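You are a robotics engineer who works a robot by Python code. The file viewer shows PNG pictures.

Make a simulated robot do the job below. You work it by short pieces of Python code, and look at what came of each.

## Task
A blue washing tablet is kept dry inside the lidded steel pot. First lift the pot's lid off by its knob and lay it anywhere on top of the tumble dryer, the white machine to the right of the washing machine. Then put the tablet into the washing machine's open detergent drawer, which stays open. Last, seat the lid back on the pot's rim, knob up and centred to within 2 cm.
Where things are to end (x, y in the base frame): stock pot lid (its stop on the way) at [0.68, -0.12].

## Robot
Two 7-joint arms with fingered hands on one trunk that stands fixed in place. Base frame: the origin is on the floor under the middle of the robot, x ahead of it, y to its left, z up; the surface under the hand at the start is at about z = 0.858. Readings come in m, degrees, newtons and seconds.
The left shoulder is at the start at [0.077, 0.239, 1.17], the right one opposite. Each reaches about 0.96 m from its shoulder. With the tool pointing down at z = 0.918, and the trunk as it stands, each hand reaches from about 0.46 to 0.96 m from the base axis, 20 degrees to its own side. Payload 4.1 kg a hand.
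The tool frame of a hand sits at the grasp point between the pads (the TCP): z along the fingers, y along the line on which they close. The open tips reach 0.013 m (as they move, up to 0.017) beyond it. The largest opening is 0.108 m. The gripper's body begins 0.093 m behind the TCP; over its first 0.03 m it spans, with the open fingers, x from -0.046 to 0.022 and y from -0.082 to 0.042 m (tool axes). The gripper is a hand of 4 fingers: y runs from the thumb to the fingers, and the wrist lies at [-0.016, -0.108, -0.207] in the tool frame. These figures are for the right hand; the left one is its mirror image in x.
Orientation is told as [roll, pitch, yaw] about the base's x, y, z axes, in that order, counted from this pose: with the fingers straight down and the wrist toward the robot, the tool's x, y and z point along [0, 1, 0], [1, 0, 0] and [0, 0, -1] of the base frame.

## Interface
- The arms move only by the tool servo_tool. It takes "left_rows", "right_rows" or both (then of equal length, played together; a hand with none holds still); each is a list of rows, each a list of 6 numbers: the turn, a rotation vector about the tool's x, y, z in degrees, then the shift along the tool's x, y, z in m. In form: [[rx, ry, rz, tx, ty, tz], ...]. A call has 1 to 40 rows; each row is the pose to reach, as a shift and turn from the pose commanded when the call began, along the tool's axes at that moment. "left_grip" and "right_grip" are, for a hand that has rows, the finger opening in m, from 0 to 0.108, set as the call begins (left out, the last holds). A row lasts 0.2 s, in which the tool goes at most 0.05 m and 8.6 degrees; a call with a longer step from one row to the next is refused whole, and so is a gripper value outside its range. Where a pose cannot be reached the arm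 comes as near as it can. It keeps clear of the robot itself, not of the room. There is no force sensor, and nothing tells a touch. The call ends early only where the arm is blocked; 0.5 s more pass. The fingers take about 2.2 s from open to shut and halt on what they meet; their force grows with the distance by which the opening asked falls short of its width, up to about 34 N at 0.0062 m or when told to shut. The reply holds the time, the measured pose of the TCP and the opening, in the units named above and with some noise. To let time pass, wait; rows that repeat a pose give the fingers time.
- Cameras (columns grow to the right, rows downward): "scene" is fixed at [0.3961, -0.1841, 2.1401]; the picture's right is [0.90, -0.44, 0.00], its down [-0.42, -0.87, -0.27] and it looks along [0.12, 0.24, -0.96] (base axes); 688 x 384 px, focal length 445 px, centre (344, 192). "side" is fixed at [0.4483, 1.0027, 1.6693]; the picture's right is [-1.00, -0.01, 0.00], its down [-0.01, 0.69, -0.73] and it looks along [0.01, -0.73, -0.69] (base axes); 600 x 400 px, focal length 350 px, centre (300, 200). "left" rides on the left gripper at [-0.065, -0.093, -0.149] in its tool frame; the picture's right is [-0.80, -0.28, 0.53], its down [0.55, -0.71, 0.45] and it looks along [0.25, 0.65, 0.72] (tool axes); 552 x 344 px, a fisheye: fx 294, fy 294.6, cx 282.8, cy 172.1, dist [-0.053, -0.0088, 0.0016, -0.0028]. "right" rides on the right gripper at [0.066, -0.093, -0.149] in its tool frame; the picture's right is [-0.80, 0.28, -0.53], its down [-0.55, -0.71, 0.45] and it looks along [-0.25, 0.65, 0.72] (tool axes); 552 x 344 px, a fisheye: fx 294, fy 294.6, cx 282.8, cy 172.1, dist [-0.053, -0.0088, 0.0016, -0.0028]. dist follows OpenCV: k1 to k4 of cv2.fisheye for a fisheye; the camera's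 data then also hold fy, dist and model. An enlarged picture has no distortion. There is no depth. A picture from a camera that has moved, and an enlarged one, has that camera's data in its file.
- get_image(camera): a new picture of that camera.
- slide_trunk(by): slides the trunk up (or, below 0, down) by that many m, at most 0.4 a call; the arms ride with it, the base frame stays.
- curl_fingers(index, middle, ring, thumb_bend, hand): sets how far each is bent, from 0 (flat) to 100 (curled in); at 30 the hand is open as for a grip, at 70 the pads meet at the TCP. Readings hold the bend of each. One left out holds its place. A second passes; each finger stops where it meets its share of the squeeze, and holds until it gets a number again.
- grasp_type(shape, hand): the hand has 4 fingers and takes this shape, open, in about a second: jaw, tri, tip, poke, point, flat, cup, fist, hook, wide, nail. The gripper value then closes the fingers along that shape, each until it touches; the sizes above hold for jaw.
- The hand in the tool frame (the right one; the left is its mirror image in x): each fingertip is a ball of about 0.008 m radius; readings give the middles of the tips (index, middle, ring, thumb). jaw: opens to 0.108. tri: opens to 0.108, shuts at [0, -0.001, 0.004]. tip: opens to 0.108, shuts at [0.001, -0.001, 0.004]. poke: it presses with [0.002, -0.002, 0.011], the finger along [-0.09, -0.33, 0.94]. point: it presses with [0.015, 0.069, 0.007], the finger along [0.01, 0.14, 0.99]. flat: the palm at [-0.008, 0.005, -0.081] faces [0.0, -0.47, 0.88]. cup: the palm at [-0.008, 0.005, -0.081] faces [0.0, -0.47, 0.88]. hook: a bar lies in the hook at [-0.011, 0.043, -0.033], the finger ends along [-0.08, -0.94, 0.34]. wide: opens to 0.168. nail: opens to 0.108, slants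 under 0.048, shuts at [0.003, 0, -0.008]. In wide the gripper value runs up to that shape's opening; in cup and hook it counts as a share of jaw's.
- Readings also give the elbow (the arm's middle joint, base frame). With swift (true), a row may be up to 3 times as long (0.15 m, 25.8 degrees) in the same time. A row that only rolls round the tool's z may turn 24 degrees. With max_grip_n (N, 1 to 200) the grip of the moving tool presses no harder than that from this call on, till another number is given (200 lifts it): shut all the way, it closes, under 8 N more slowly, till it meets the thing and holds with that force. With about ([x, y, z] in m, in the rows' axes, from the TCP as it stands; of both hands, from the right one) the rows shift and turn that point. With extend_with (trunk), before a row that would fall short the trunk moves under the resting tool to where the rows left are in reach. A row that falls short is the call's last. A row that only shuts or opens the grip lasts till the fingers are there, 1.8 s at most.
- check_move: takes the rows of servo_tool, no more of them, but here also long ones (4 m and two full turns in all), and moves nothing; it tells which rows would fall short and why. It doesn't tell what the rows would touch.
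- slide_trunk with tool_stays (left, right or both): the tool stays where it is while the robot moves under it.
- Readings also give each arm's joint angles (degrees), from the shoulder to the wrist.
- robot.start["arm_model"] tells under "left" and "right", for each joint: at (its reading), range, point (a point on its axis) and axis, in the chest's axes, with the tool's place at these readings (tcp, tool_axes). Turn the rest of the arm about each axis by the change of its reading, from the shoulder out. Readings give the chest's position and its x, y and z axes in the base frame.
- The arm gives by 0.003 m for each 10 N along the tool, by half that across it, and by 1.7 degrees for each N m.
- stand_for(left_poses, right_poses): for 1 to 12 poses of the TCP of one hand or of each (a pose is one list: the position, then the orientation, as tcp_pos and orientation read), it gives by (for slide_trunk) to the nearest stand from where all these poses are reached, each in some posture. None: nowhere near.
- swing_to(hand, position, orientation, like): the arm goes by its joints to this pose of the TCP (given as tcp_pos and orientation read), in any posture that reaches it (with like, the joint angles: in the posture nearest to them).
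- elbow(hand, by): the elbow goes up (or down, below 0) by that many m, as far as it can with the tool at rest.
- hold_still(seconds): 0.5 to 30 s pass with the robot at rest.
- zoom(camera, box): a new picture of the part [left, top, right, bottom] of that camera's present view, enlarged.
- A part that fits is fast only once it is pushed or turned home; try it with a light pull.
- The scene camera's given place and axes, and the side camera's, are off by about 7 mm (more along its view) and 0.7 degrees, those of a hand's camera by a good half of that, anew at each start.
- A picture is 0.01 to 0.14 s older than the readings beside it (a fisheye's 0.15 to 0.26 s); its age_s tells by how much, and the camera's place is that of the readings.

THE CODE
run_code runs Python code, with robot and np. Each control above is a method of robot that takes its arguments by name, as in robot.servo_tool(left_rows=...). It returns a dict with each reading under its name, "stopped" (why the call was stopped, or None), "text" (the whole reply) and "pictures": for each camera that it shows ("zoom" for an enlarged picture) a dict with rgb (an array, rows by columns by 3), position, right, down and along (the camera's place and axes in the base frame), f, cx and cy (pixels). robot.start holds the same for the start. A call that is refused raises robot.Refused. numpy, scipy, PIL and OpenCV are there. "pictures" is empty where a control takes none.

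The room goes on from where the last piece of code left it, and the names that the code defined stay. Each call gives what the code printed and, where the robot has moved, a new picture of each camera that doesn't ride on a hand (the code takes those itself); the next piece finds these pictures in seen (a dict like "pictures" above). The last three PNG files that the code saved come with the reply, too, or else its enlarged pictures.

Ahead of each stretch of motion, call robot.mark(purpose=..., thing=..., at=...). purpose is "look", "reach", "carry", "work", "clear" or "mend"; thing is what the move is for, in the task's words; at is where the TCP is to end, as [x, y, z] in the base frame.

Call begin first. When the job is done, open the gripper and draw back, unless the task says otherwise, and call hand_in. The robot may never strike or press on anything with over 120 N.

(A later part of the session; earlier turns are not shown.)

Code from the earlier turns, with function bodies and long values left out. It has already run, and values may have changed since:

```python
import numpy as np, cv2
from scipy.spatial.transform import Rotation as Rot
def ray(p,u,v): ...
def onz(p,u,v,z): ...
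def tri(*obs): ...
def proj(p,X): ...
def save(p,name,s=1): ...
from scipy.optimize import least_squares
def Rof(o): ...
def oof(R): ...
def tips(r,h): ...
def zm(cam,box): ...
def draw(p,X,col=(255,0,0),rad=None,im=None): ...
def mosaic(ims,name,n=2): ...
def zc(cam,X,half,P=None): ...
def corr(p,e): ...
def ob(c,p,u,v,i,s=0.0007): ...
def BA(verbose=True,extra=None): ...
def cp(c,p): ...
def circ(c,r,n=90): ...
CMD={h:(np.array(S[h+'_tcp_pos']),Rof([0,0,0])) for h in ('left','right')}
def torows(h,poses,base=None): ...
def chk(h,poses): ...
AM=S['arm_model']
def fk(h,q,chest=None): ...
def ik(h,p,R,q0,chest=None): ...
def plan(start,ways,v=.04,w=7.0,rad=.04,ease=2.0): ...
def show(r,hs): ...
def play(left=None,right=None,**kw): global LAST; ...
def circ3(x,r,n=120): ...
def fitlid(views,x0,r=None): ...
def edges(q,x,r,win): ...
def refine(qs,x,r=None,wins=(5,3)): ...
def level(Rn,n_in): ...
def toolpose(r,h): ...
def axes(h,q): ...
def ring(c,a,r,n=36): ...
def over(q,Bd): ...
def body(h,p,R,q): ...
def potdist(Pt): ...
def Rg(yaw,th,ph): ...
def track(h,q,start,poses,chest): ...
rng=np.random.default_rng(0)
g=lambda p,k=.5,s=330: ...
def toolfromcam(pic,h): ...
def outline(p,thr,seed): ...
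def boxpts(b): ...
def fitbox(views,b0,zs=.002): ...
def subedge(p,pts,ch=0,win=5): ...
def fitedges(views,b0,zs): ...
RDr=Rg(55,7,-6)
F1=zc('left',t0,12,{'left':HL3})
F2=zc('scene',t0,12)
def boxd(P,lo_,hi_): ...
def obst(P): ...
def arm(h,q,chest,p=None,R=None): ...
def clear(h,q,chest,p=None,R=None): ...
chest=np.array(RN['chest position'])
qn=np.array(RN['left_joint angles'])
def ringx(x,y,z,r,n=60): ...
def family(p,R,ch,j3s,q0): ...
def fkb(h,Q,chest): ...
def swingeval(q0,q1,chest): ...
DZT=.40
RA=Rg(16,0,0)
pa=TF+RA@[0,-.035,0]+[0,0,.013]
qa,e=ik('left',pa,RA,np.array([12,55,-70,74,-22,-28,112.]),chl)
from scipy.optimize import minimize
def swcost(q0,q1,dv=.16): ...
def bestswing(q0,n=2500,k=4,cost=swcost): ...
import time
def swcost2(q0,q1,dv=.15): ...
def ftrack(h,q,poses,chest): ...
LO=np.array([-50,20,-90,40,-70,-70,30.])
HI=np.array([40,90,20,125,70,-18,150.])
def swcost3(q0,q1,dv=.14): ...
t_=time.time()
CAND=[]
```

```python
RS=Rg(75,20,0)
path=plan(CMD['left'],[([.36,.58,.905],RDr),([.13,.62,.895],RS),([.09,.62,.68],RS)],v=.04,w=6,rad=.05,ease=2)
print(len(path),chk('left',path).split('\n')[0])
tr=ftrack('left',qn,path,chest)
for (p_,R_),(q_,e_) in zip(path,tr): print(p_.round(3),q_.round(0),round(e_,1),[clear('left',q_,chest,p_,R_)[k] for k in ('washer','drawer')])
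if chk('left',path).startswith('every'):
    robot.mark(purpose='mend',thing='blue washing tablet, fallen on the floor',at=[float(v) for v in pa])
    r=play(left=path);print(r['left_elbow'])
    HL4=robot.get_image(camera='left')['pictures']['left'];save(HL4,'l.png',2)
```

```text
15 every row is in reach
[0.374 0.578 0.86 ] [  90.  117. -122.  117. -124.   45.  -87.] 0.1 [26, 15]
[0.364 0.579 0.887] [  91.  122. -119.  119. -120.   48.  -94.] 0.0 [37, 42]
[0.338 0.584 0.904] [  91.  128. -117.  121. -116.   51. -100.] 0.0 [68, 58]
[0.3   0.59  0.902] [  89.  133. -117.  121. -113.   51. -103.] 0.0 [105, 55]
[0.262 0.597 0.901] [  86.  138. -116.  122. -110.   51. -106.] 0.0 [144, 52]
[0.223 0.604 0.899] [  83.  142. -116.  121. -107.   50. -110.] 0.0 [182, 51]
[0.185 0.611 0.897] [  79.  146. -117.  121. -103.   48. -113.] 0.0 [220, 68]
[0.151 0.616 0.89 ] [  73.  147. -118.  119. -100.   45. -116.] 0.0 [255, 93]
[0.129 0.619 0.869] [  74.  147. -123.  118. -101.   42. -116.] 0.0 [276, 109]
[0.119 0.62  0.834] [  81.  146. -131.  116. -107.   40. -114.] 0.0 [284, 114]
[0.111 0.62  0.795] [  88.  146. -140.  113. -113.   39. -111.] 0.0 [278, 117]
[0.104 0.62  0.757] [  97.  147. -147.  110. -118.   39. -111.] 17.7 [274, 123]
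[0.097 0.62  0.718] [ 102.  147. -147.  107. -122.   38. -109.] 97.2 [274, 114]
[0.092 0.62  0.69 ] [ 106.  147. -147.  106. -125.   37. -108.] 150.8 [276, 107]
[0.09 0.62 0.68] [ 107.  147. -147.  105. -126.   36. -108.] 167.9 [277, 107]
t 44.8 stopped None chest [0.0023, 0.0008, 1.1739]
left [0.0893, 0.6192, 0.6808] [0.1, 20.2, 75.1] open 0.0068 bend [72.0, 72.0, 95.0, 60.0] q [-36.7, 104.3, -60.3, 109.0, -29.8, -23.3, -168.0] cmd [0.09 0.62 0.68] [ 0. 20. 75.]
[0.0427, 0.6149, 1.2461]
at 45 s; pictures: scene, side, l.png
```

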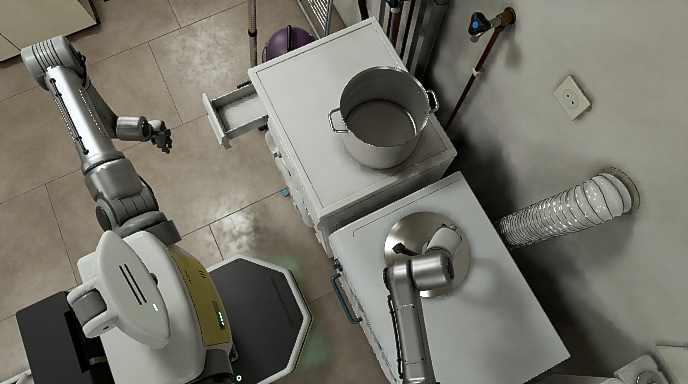

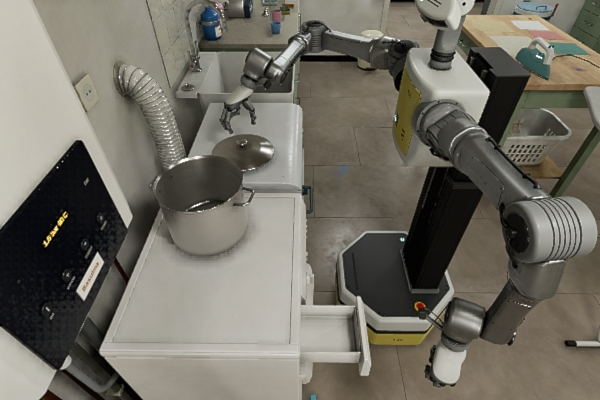

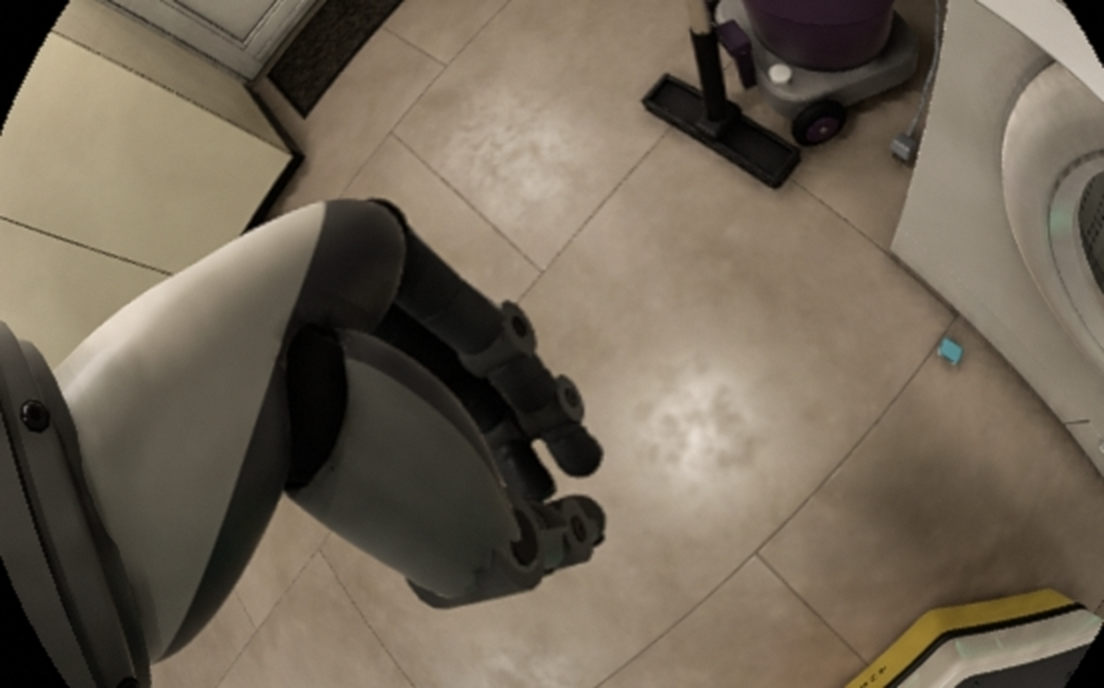

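```python
RN=r;qn=np.array(r['left_joint angles']);chest=np.array(r['chest position']);chl=chest-[0,0,DZT]
GZ=zm('left',[435,115,525,215]);save(g(GZ,.8,270),'m1.png',2)
LO=np.array([-45,20,-100,40,-70,-70,30.]);HI=np.array([40,90,20,125,70,-20,150.])
qa2,e=ik('left',pa,RA,np.array([16,52,-85,66,-25,-28,130.]),chl);print(qa2.round(0),e,fk('left',qa2,chl)[2][3],clear('left',qa2,chl))
for pe,Re in (([.10,.62,.60],Rg(20,0,0)),([.10,.62,.58],Rg(16,-10,0)),([.12,.60,.56],Rg(16,-15,0)),([.08,.60,.56],Rg(10,-10,0))):
  for j3 in (-90,-65):
    q1=family(np.array(pe),Re,chest,[j3],np.array([-20,75,-65,90,-30,-30,120.]))[0][0]
    ev=swingeval(qn,q1,chest)
    path=plan((np.array(pe)-[0,0,DZT],Re),[(pa+[0,0,.07],RA),(pa,RA)],v=.03,ease=0);tr=ftrack('left',q1,path,chl)
    cl=[clear('left',t[0],chl) for t in tr]
    print(pe,q1.round(0),np.round(ev[:4],3),'->floor',tr[-1][0].round(0),round(max(t[1] for t in tr),1),{k:min(c_[k] for c_ in cl) for k in cl[0]})
```

```text
[  9.  53. -81.  58. -58. -25. 159.] 0.02334826088304557 [0.1259 0.5261 0.5255] {'washer': 16, 'door': 106, 'drawer': 136, 'base': 179, 'dryer': 298}
[0.1, 0.62, 0.6] [-11.  88. -90.  86. -78. -46. 187.] [0.099 0.    0.07  0.181] ->floor [ -5.  46. -49.  57. -61. -14. 136.] 16.8 {'washer': 18, 'door': 71, 'drawer': 160, 'base': 149, 'dryer': 302}
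[0.1, 0.62, 0.6] [-28.  87. -65.  86. -84. -39. 185.] [0.093 0.    0.059 0.181] ->floor [ -5.  46. -49.  57. -61. -14. 135.] 15.4 {'washer': 18, 'door': 71, 'drawer': 161, 'base': 149, 'dryer': 302}
[0.1, 0.62, 0.58] [-13.  81. -90.  78. -82. -59. 188.] [0.114 0.    0.077 0.182] ->floor [ -4.  47. -51.  57. -61. -15. 138.] 45.4 {'washer': 18, 'door': 72, 'drawer': 159, 'base': 143, 'dryer': 302}
[0.1, 0.62, 0.58] [-29.  79. -65.  77. -91. -49. 187.] [0.105 0.    0.062 0.182] ->floor [ -4.  47. -51.  57. -61. -15. 138.] 45.4 {'washer': 18, 'door': 72, 'drawer': 159, 'base': 143, 'dryer': 302}
[0.12, 0.6, 0.56] [-12.  76. -90.  76. -80. -63. 184.] [0.113 0.    0.079 0.202] ->floor [ -2.  48. -56.  57. -62. -16. 143.] 31.3 {'washer': 18, 'door': 73, 'drawer': 152, 'base': 138, 'dryer': 301}
[0.12, 0.6, 0.56] [-27.  74. -65.  75. -90. -53. 183.] [0.105 0.    0.062 0.202] ->floor [ -2.  48. -56.  57. -62. -16. 143.] 31.3 {'washer': 18, 'door': 73, 'drawer': 152, 'base': 138, 'dryer': 301}
[0.08, 0.6, 0.56] [-14.  78. -90.  74. -88. -60. 187.] [0.113 0.    0.083 0.162] ->floor [ -1.  49. -60.  57. -61. -18. 146.] 51.6 {'washer': 18, 'door': 74, 'drawer': 145, 'base': 136, 'dryer': 301}
[0.08, 0.6, 0.56] [-29.  76. -65.  73. -99. -50. 188.] [0.103 0.    0.066 0.162] ->floor [ -1.  49. -60.  57. -61. -18. 146.] 51.6 {'washer': 18, 'door': 74, 'drawer': 145, 'base': 136, 'dryer': 301}
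at 45 s; pictures: m1.png
```

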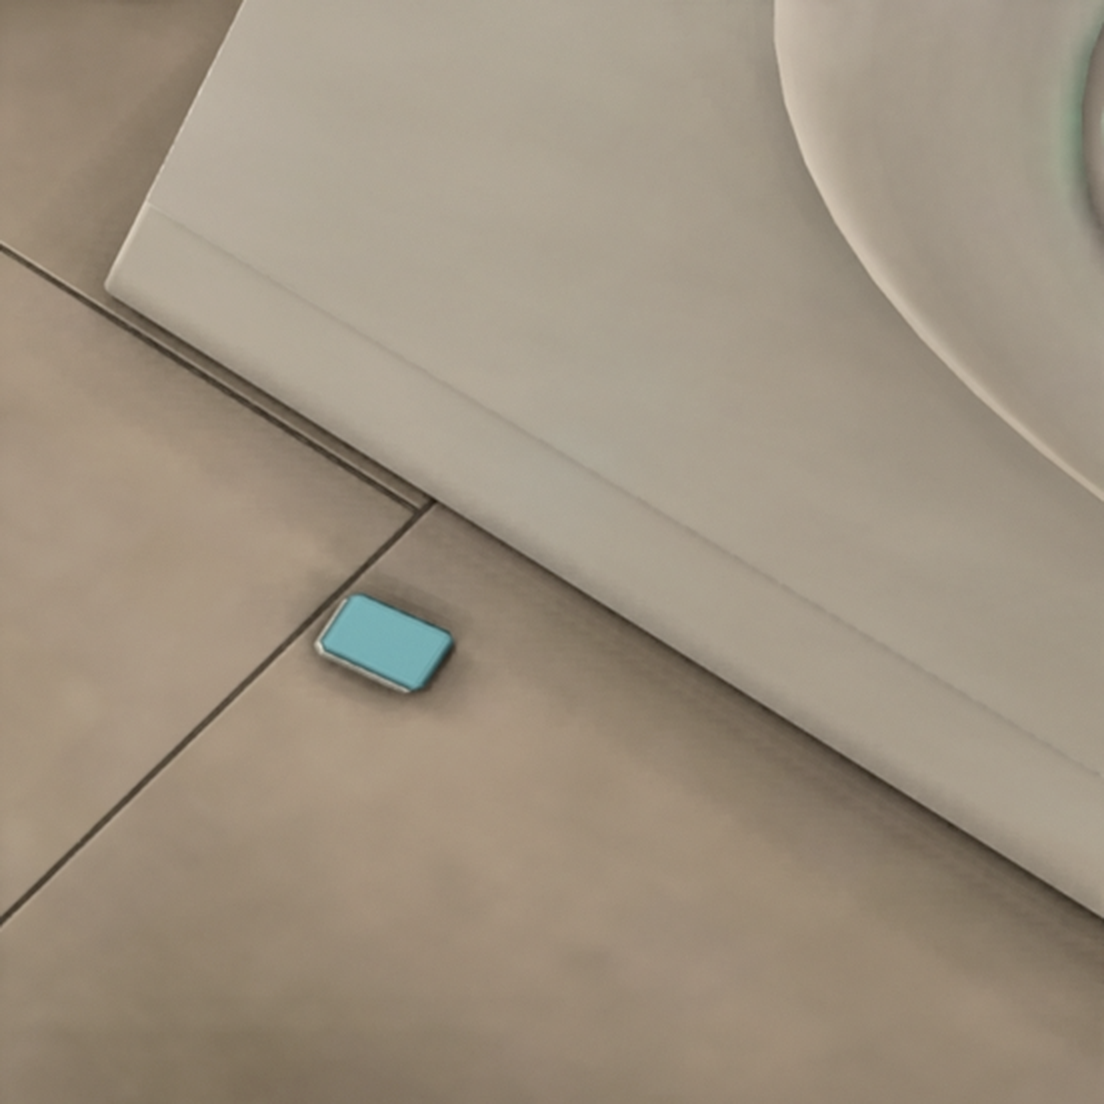

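```python
q=cp('left',GZ)
for z in (0,.01,.02,.03): print(z,[onz(q,u/2,v/2,z)[:2].round(3).tolist() for u,v in ((110,293),(437,499),(800,727),(1100,917))])
Pc=np.array([onz(q,u/2,v/2,.014) for u,v in ((355,594),(456,636),(420,689),(318,644))]);print(Pc,Pc.mean(0))
print(tri((q,387/2,641/2),(cp('left',F1),283,283),(cp('scene',F2),1068-688,265)))
for q1 in ([-30,62,-45,80,-50,-22,130],[-28,65,-50,85,-40,-22,125],[-25,70,-60,85,-45,-25,135],[-35,60,-35,80,-40,-20,115]):
    q1=np.array(q1,float);ev=swingeval(qn,q1,chest)
    path=plan((ev[4]-[0,0,DZT],ev[5]),[(pa+[0,0,.07],RA),(pa,RA)],v=.03,ease=0);tr=ftrack('left',q1,path,chl)
    cl=[clear('left',t[0],chl) for t in tr]
    print(q1,np.round(ev[:4],3),ev[4].round(2),oof(ev[5]).round(0),'->floor',tr[-1][0].round(0),round(max(t[1] for t in tr),1),'J7max',max(t[0][6] for t in tr).round(0),{k:min(c_[k] for c_ in cl) for k in cl[0]})
q0=tr[-1][0]
for yaw in (0,20,45):
  for th in (0,10):
    Rb=Rg(yaw,th,0)
    tr1=ftrack('left',q0,plan((pa,RA),[(pa+[-.03,0,.08],RA),([.16,.58,.22],Rb)],v=.03,ease=0),chl)
    path=plan((np.array([.16,.58,.22+DZT]),Rb),[([.15,.6,.90],Rb),([.374,.573,.90],Rb),([.374,.573,.776],Rb)],v=.03,ease=0)
    tr2=ftrack('left',tr1[-1][0],path,chest);cl=[clear('left',t[0],chest) for t in tr2[:-6]]
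    print(yaw,th,tr1[-1][0].round(0),tr2[9][0].round(0),tr2[-1][0].round(0),round(max(t[1] for t in tr1+tr2),1),{k:min(c_[k] for c_ in cl) for k in ('washer','drawer')})
```

```text
0 [[0.448, 0.664], [0.448, 0.524], [0.448, 0.392], [0.448, 0.297]]
0.01 [[0.444, 0.663], [0.444, 0.524], [0.444, 0.394], [0.444, 0.3]]
0.02 [[0.441, 0.662], [0.441, 0.525], [0.441, 0.396], [0.44, 0.303]]
0.03 [[0.437, 0.66], [0.437, 0.525], [0.437, 0.398], [0.437, 0.307]]
[[0.3974 0.5205 0.014 ]
 [0.4049 0.487  0.014 ]
 [0.3818 0.4826 0.014 ]
 [0.3744 0.517  0.014 ]] [0.3896 0.5018 0.014 ]
(array([0.3906, 0.5014, 0.0171]), [0.002, 0.0026, 0.0019])
[-30.  62. -45.  80. -50. -22. 130.] [0.08  0.    0.067 0.237] [0.15 0.56 0.48] [ 6.  8. 22.] ->floor [ -8.  42. -41.  57. -58. -11. 125.] 0.1 J7max 128.0 {'washer': 18, 'door': 75, 'drawer': 172, 'base': 135, 'dryer': 303}
[-28.  65. -50.  85. -40. -22. 125.] [0.076 0.    0.071 0.239] [0.15 0.54 0.49] [ 3. 12. 22.] ->floor [ -8.  42. -40.  57. -57. -11. 124.] 0.1 J7max 124.0 {'washer': 18, 'door': 74, 'drawer': 173, 'base': 130, 'dryer': 303}
[-25.  70. -60.  85. -45. -25. 135.] [0.076 0.    0.078 0.207] [0.11 0.55 0.49] [ 6. 14. 21.] ->floor [ -5.  46. -50.  57. -61. -14. 137.] 0.1 J7max 137.0 {'washer': 18, 'door': 75, 'drawer': 157, 'base': 129, 'dryer': 302}
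[-35.  60. -35.  80. -40. -20. 115.] [0.081 0.    0.062 0.232] [0.14 0.61 0.5 ] [ 9.  8. 25.] ->floor [-11.  38. -34.  58. -49. -10. 109.] 0.1 J7max 114.0 {'washer': 18, 'door': 74, 'drawer': 187, 'base': 143, 'dryer': 304}
0 0 [-54.  51.   2.  91. -57.  15. 102.] [-66.  44.  54. 114. -83.  56. 141.] [-38.  99. -14. 101. -74.   2. 167.] 3.8 {'washer': 74, 'drawer': 44}
0 10 [-51.  72. -17.  95. -46.   2. 110.] [-66.  51.  55. 114. -88.  63. 151.] [-66. 116.   9. 102. -40.  -0. 144.] 49.3 {'washer': 72, 'drawer': 22}
20 0 [-55.  61. -11.  97. -55. -10. 124.] [-66.  39.  50. 142.  61. -57.  15.] [-40.  84.  -6. 121.  15. -36.  81.] 32.6 {'washer': 71, 'drawer': 16}
20 10 [-49.  77. -26. 101. -36. -15. 122.] [-66.  47.  51. 141.  65. -66.  20.] [-66. 126.  -1. 106. -34. -13. 167.] 110.2 {'washer': 71, 'drawer': 0}
45 0 [-50.  69. -25. 107. -32. -39. 130.] [  31.  139. -118.  132.  -50.  -28.  171.] [-66. 133.  -6. 119. -11. -41. 172.] 59.3 {'washer': 75, 'drawer': 50}
45 10 [-46.  78. -32. 108. -19. -34. 129.] [  27.  139. -109.  129.  -45.  -12.  172.] [-66. 135.  -7. 114.  -8. -25. 172.] 21.8 {'washer': 74, 'drawer': 46}
at 45 s; pictures: none, as the robot has not moved
```

```python
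q1=np.array([-29,74,-58,91,-45,-25,138.]);ev=swingeval(qn,q1,chest);pe,Re=ev[4],ev[5]
print(np.round(ev[:4],3),pe,oof(Re),[clear('left',q1,chest-[0,0,d])['drawer'] for d in np.linspace(0,.4,9)],clear('left',q1,chl))
robot.mark(purpose='mend',thing='blue washing tablet, fallen on the floor',at=[float(v) for v in pa])
r=robot.swing_to(hand='left',position=[float(v) for v in pe],orientation=[float(v) for v in oof(Re)],like=[float(v) for v in q1])
CMD['left']=(pe.copy(),Re);show(r,['left']);print(r['left_elbow'])
qn=np.array(r['left_joint angles']);chest=np.array(r['chest position'])
cs=[clear('left',qn,chest-[0,0,d]) for d in np.linspace(0,.4,9)];print({k:min(c_[k] for c_ in cs) for k in cs[0]})
if np.abs(qn-q1).max()<25 and min(c_['drawer'] for c_ in cs)>40:
    r=robot.slide_trunk(by=-.25,tool_stays='right');show(r,['left','right']);print(r['right_elbow'],r['left_elbow'])
    qr=np.array(r['right_joint angles']);ch=np.array(r['chest position'])
    q_=ftrack('right',qr,[toolpose(r,'right')]*2,ch-[0,0,.15])[-1][0];print('next',q_.round(0),fk('right',q_,ch-[0,0,.15])[2][3],clear('right',q_,ch-[0,0,.15]))
```

```text
[0.067 0.    0.077 0.194] [0.0981 0.5409 0.523 ] [ 3.1001 15.3818 23.1188] [149, 169, 183, 194, 189, 186, 186, 187, 191] {'washer': 270, 'door': 256, 'drawer': 191, 'base': 157, 'dryer': 309}
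t 50.2 stopped None chest [0.0022, 0.0013, 1.1724]
left [0.0986, 0.5426, 0.5233] [3.1, 15.4, 23.3] open 0.0068 bend [72.0, 72.0, 95.0, 60.0] q [-32.8, 72.6, -52.7, 92.1, -42.5, -24.5, 132.6] cmd [0.0981 0.5409 0.523 ] [ 3.1 15.4 23.1]
[-0.0551, 0.5887, 1.0663]
{'washer': 271, 'door': 230, 'drawer': 148, 'base': 157, 'dryer': 311}
t 54.6 stopped None chest [0.0022, 0.0017, 0.9219]
left [0.0987, 0.5401, 0.2731] [3.3, 15.5, 23.3] open 0.0068 bend [72.0, 72.0, 95.0, 60.0] q [-32.3, 73.2, -53.6, 92.4, -42.7, -25.0, 133.3] cmd [0.0981 0.5409 0.523 ] [ 3.1 15.4 23.1]
right [0.6742, -0.1211, 0.987] [0.7, 4.9, 25.2] open 0.0748 bend [42.0, 42.0, 95.0, 42.0] q [99.2, 56.9, -61.4, 98.2, 90.8, -82.1, 41.0] cmd [ 0.676 -0.121  0.985] [ 1.   4.9 25. ]
[0.3975, -0.4262, 1.0733] [-0.0526, 0.5879, 0.8176]
next [114.  50. -59.  74.  97. -94.  30.] [ 0.3917 -0.3593  0.9989] {'washer': 215, 'door': 491, 'drawer': 642, 'base': 471, 'dryer': 25}
at 55 s; pictures: scene, side
```

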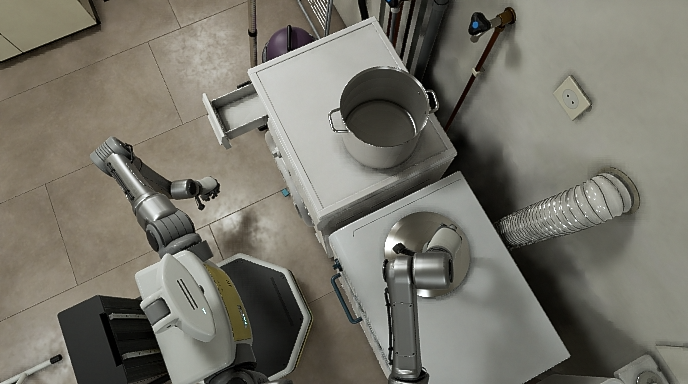

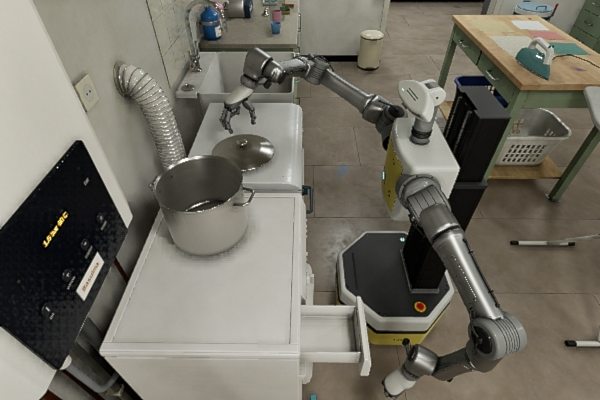

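```python
r=robot.slide_trunk(by=-.14,tool_stays='right');show(r,['left','right']);print(r['right_elbow'])
CMD['left']=(pe-[0,0,.39],Re)
print('cmd err',np.array(r['left_tcp_pos'])-CMD['left'][0])
r=robot.grasp_type(shape='tri',hand='left');print(r['left_fingertips'],r['left_opening'])
TF=np.array([.390,.5018,0]);RA=Rg(12,0,0);pa=TF+RA@[-.001,-.034,0]+[0,0,.0135]
chest=np.array(r['chest position']);qn=np.array(r['left_joint angles'])
path=plan(CMD['left'],[(pa+[-.02,0,.075],RA),(pa+[-.004,0,.045],RA)],v=.033,w=5,rad=.03,ease=2.5)
t=chk('left',path);print(len(path),t)
tr=ftrack('left',qn,path,chest);cl=[clear('left',t_[0],chest) for t_ in tr];print(tr[-1][0].round(0),{k:min(c_[k] for c_ in cl) for k in cl[0]})
if t.startswith('every'):
    robot.mark(purpose='mend',thing='blue washing tablet, fallen on the floor',at=[float(v) for v in pa])
    r=play(left=path);print(r['left_elbow'],r['left_fingertips'])
    HL5=robot.get_image(camera='left')['pictures']['left'];save(HL5,'l.png',2)
    TZ5=zm('left',[215,105,375,265]);save(draw(cp('left',TZ5),tips(r,'left'),(0,255,0),.008,g(TZ5,.7,280)),'m1.png',2)
```

```text
t 57.3 stopped None chest [0.002, 0.0011, 0.7832]
left [0.098, 0.5396, 0.1341] [3.3, 15.5, 23.3] open 0.0068 bend [72.0, 72.0, 95.0, 60.0] q [-32.1, 72.9, -53.6, 92.1, -42.7, -24.8, 133.3] cmd [0.0981 0.5409 0.523 ] [ 3.1 15.4 23.1]
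right [0.6737, -0.1212, 0.9873] [0.7, 4.9, 25.2] open 0.0748 bend [42.0, 42.0, 95.0, 42.0] q [112.3, 50.9, -58.4, 77.2, 96.9, -93.8, 31.4] cmd [ 0.676 -0.121  0.985] [ 1.   4.9 25. ]
[0.3902, -0.369, 1.0036]
cmd err [-0.0001 -0.0013  0.0011]
[[-0.0094, 0.059, 0.0044], [0.0098, 0.0611, 0.0031], [0.0268, -0.0075, -0.06], [0.0071, -0.0588, 0.0021]] 0.1035
12 every row is in reach
left fingertips at the last pose, as now bent (base frame): [[0.414, 0.497, 0.054], [0.411, 0.516, 0.054], [0.34, 0.519, 0.118], [0.293, 0.488, 0.056]]
[ -8.  52. -51.  67. -52. -15. 126.] {'washer': 22, 'door': 76, 'drawer': 169, 'base': 128, 'dryer': 304}
t 61.7 stopped None chest [0.0025, 0.0009, 0.783]
left [0.3527, 0.4934, 0.0593] [0.1, 0.3, 11.9] open 0.1029 bend [31.0, 30.0, 95.0, 32.0] q [-7.5, 52.5, -51.0, 68.3, -50.5, -16.0, 125.3] cmd [0.353  0.4938 0.0585] [ 0.  0. 12.]
[0.0434, 0.531, 0.5309] [[-0.0094, 0.061, 0.0041], [0.0104, 0.0621, 0.0033], [0.0274, -0.0071, -0.0596], [0.0066, -0.0622, 0.0019]]
at 62 s; pictures: scene, side, l.png, m1.png
```

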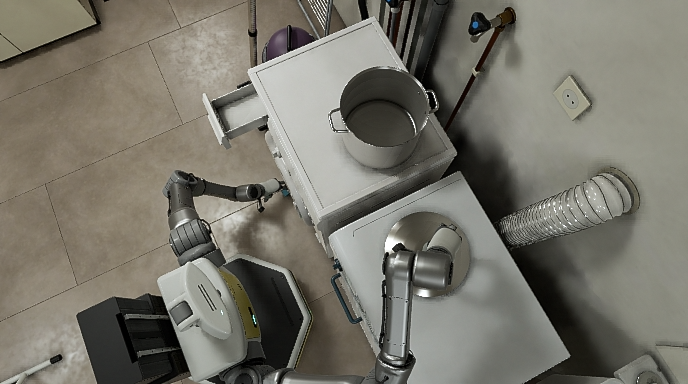

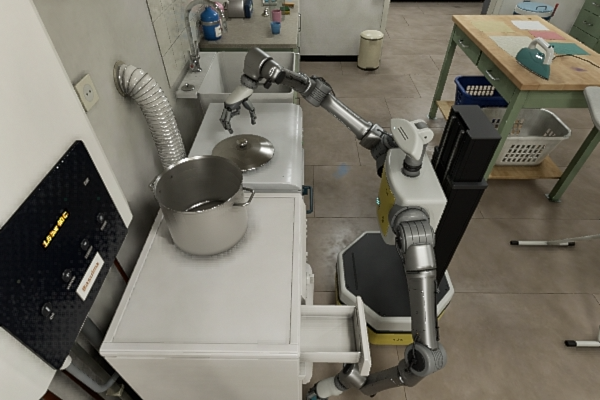

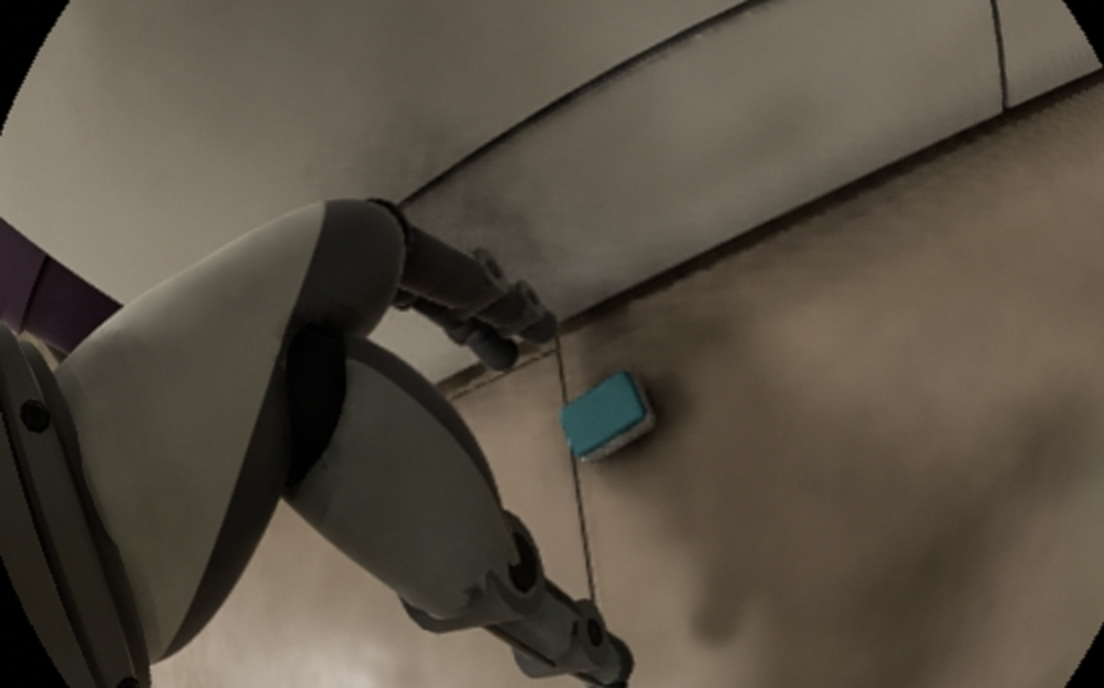

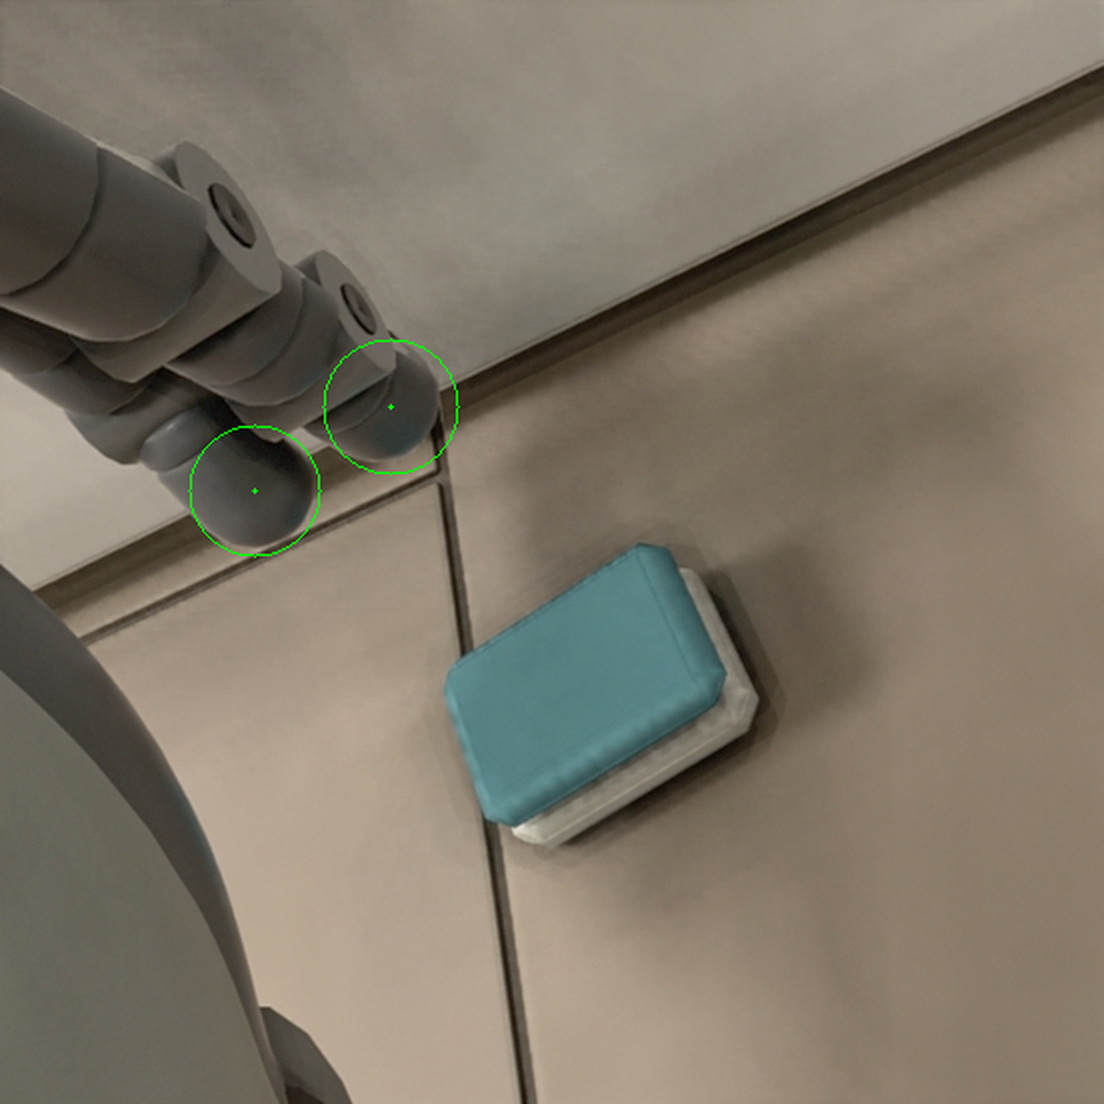

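```python
q=cp('left',TZ5);ed=[(np.array(a)/2.,np.array(b_)/2.) for a,b_ in (((465,655),(635,545)),((700,578),(757,695)),((748,732),(555,843)),((483,810),(445,692)))]
def fit1(z0,free_h):
    def f(x):
        bb=np.array([x[0],x[1],z0,x[2],x[3],x[4],x[5],.0028]);uv=proj(q,boxpts(bb));out=[(x[3]-.036)/.0004,(x[4]-.026)/.0004,(x[5]-.015)/free_h]
        for a,b_ in ed:
            t=(b_-a)/np.linalg.norm(b_-a);n=np.array([t[1],-t[0]]);P_=uv[np.argsort(uv@t)];h=len(P_)//2
            for half in (P_[:h],P_[h:]): out.append(((half-a)@n).max())
        return np.array(out)
    s=least_squares(f,[.39,.502,102,.036,.026,.015],x_scale=[.001,.001,1,.001,.001,.001]);return s.x,s.cost
for z0 in (-.004,0,.004): print(z0,*fit1(z0,.004))
xb,_=fit1(0,.004)
pl,Rl=toolpose(r,'left');print(Rl.T@(HL5['position']-pl))
for (u,v),t in zip([(383/2,402/2),(250/2,488/2)],tips(r,'left')[[0,1]]):
    o,d=ray(q,u,v);print('tip seen - read',o+d*((t-o)@d)-t)
print('tablet in tool at pa',RA.T@(np.r_[xb[:2],.0075]-pa))
a=tri((q,440/2,390/2),(cp('left',GZ),437/2,499/2));print('tile cross',tri((q,440/2,478/2),(cp('left',GZ),420/2,513/2)))
for z in (.008,.012,.016): print(z,onz(q,440/2,390/2,z),onz(q,1104/2,66/2,z),onz(cp('left',GZ),437/2,499/2,z))
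```

```text
-0.004 [  0.398    0.5005 100.7086   0.0362   0.0259   0.0165] 1.5348922591256038
0 [  0.396    0.499  100.71     0.036    0.026    0.0154] 1.3806934693871729
0.004 [  0.394    0.4975 100.7117   0.0357   0.0261   0.0142] 1.8098075268508858
[-0.0656 -0.0915 -0.1487]
tip seen - read [0.0005 0.0005 0.0007]
tip seen - read [0.0002 0.0002 0.0003]
tablet in tool at pa [-0.003   0.0393  0.006 ]
tile cross (array([0.4423, 0.5226, 0.0004]), [0.0027, 0.0027])
0.008 [0.4542 0.5153 0.008 ] [0.454  0.4123 0.008 ] [0.445 0.524 0.008]
0.012 [0.4507 0.5132 0.012 ] [0.4505 0.4122 0.012 ] [0.4436 0.5242 0.012 ]
0.016 [0.4472 0.511  0.016 ] [0.447  0.4121 0.016 ] [0.4421 0.5244 0.016 ]
at 62 s; pictures: none, as the robot has not moved
```

```python
RA=Rg(11,0,0);pa=np.r_[xb[:2],0]+RA@[-.001,-.0335,0]+[0,0,.0128];print(pa)
robot.mark(purpose='mend',thing='blue washing tablet, fallen on the floor',at=[float(v) for v in pa])
r=play(left=plan(CMD['left'],[(pa+[0,0,.028],RA),(pa,RA)],v=.013,rad=.008,ease=2),max_grip_n=8);print(r['left_fingertips'])
TZ6=zm('left',[215,125,355,265]);save(draw(cp('left',TZ6),np.vstack([boxpts([xb[0],xb[1],0,xb[2],.036,.026,.0154,.0028])]),(255,0,0),None,draw(cp('left',TZ6),tips(r,'left'),(0,255,0),.008,g(TZ6,.7,280))),'m1.png',2)
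```

```text
[0.3633 0.4916 0.0128]
t 63.2 stopped None chest [0.0021, -0.0002, 0.7833]
left [0.3631, 0.4931, 0.013] [0.0, -0.1, 10.8] open 0.1029 bend [31.0, 30.0, 95.0, 32.0] q [-10.9, 32.9, -19.0, 51.8, -74.9, 2.9, 118.0] cmd [0.3633 0.4916 0.0128] [ 0.  0. 11.]
[[-0.0094, 0.061, 0.0041], [0.0104, 0.0621, 0.0033], [0.0274, -0.0071, -0.0596], [0.0066, -0.0622, 0.0019]]
at 63 s; pictures: scene, side, m1.png
```

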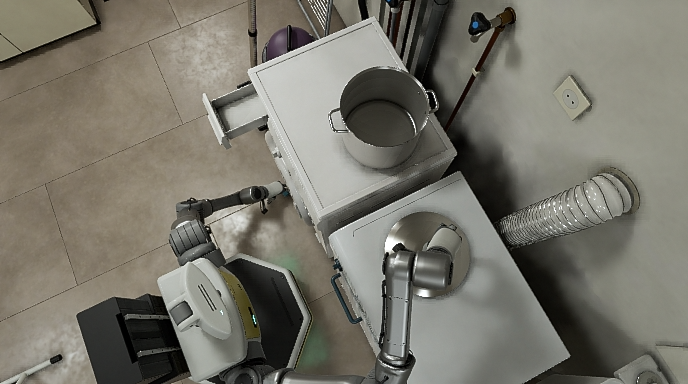

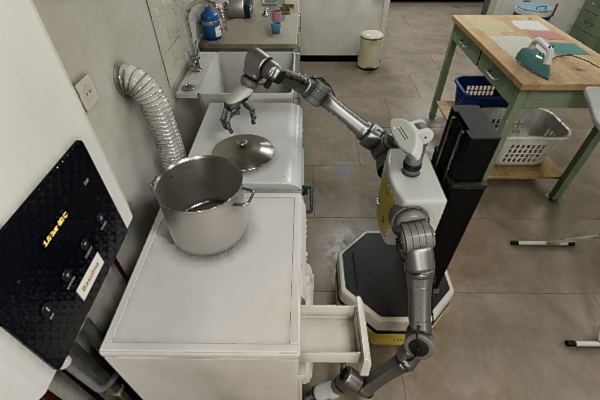

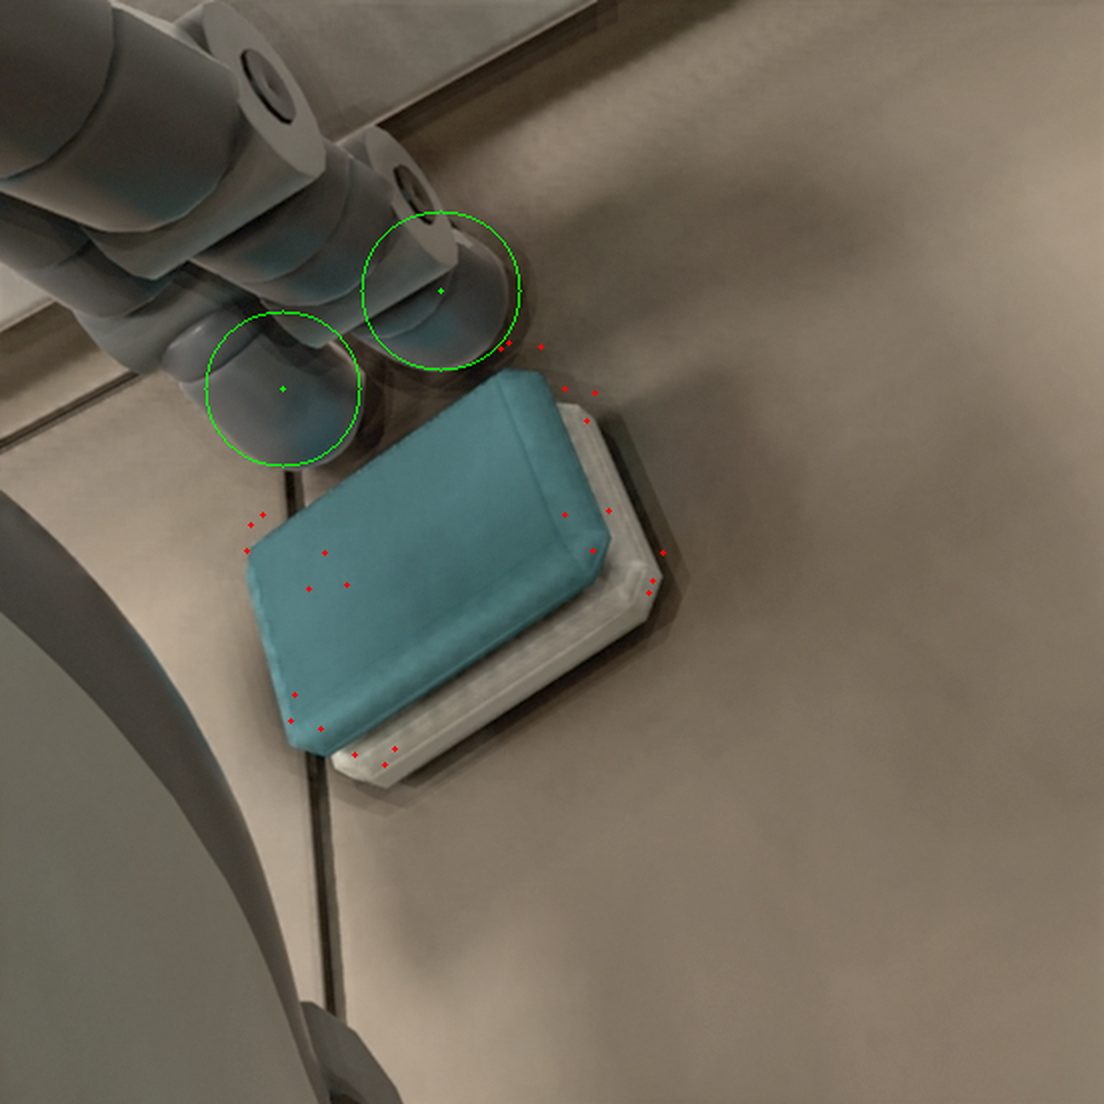

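```python
q=cp('left',TZ6);ed=[(np.array(a)/2.,np.array(b_)/2.) for a,b_ in (((262,540),(495,375)),((592,418),(660,570)),((645,622),(392,786)),((288,738),(247,575)))]
for z0 in (-.004,0,.004): print(z0,*fit1(z0,.004))
x6,_=fit1(0,.004);pl,Rl=toolpose(r,'left');print(Rl.T@(np.r_[x6[:2],.0075]-pl))
r=play(left=[(pa,RA)],left_grip=.038);print(r['left_fingertips'])
TZ7=zm('left',[215,175,365,325]);save(draw(cp('left',TZ7),tips(r,'left'),(0,255,0),.008,g(TZ7,.7,280)),'m1.png',2)
```

```text
-0.004 [  0.3957   0.5014 101.2196   0.0361   0.0259   0.0164] 1.0647809550867098
0 [  0.3933   0.4995 101.2213   0.0358   0.0261   0.0151] 1.1476114985978467
0.004 [  0.391    0.4975 101.2231   0.0355   0.0263   0.0139] 2.183329254712461
[0.0006 0.0309 0.0056]
t 65.3 stopped None chest [0.002, -0.0003, 0.7833]
left [0.3635, 0.4931, 0.0133] [0.0, 0.0, 10.9] open 0.036 bend [56.0, 56.0, 95.0, 56.0] q [-10.7, 33.4, -19.9, 51.9, -74.8, 2.5, 118.9] cmd [0.3633 0.4916 0.0128] [ 0.  0. 11.]
[[-0.0089, 0.0263, 0.0035], [0.0101, 0.0261, 0.0043], [0.0274, -0.0071, -0.0596], [0.0028, -0.0271, 0.0032]]
at 65 s; pictures: scene, side, m1.png
```

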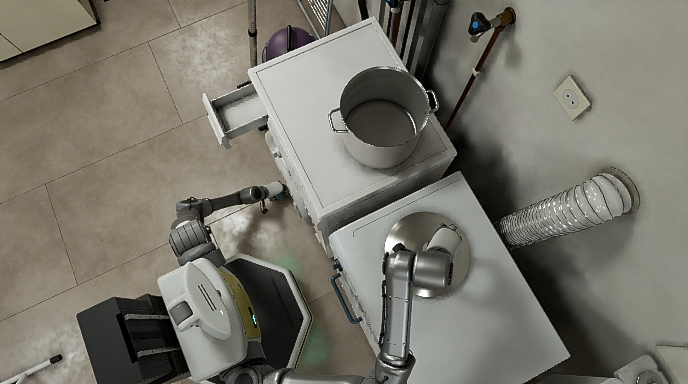

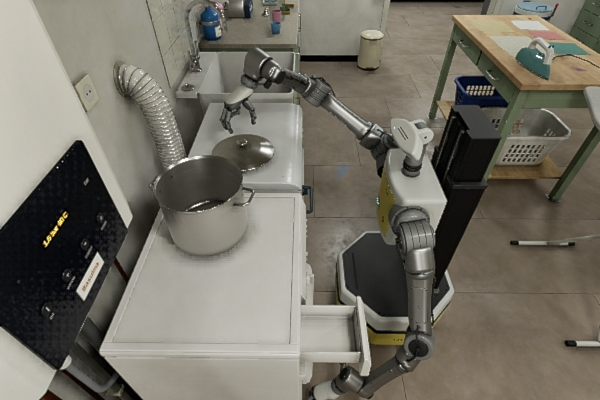

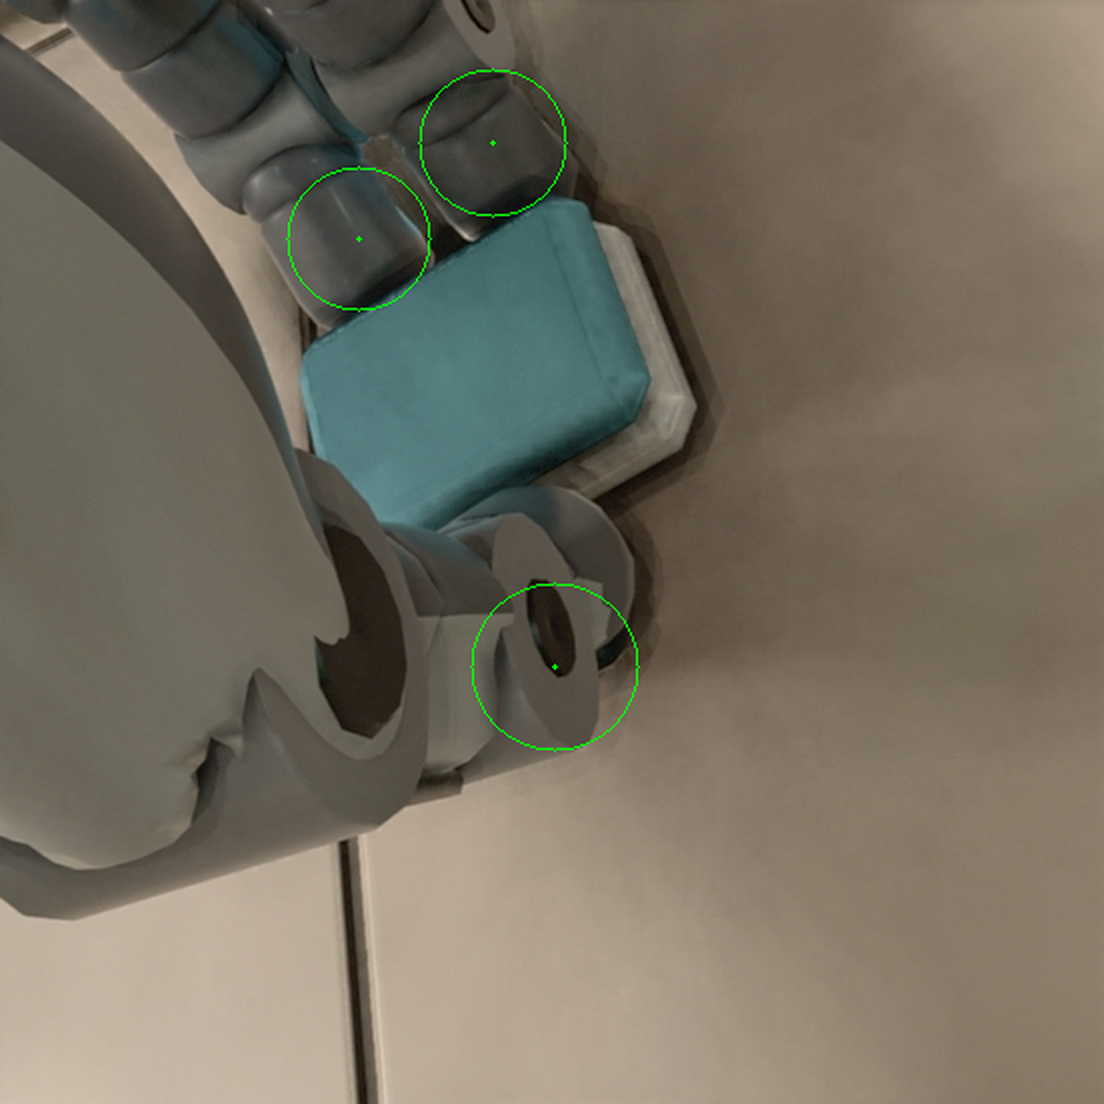

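```python
r=play(left=[(pa,RA)],left_grip=0.0,max_grip_n=8);print(r['left_fingertips'])
BX=[225,195,355,325];Y1=zm('left',BX)
r=play(left=plan(CMD['left'],[(pa+[-.012,0,.04],RA)],v=.01,ease=1.5));print(r['left_fingertips'])
Y2=zm('left',BX)
r=robot.hold_still(seconds=2);print(r['left_opening'],r['left_fingertips'])
Y3=zm('left',BX)
mosaic([g(y,.7,280) for y in (Y1,Y2,Y3)],'m1.png',3)
save(np.clip(abs(Y3['rgb'].astype(int)-Y2['rgb'])*5,0,255).astype(np.uint8),'m2.png')
```

```text
t 66.8 stopped None chest [0.002, -0.0003, 0.7833]
left [0.3634, 0.4931, 0.0132] [0.0, 0.0, 10.9] open 0.0229 bend [63.0, 63.0, 98.0, 60.0] q [-10.8, 33.4, -19.9, 51.9, -74.9, 2.5, 118.8] cmd [0.3633 0.4916 0.0128] [ 0.  0. 11.]
[[-0.0099, 0.017, 0.0044], [0.009, 0.0169, 0.0042], [0.0269, -0.007, -0.0655], [0.001, -0.0215, 0.0036]]
t 68.3 stopped None chest [0.0021, -0.0001, 0.7838]
left [0.351, 0.4909, 0.0532] [0.0, 0.0, 10.9] open 0.0209 bend [63.0, 63.0, 100.0, 60.0] q [-7.5, 51.5, -50.0, 65.9, -57.4, -14.2, 130.5] cmd [0.3513 0.4916 0.0528] [ 0.  0. 11.]
[[-0.0098, 0.0173, 0.0047], [0.009, 0.0169, 0.0042], [0.028, -0.0049, -0.0713], [0.001, -0.0215, 0.0036]]
0.0209 [[-0.0098, 0.0173, 0.0047], [0.009, 0.0169, 0.0042], [0.028, -0.0049, -0.0713], [0.001, -0.0215, 0.0036]]
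at 70 s; pictures: scene, side, m1.png, m2.png
```

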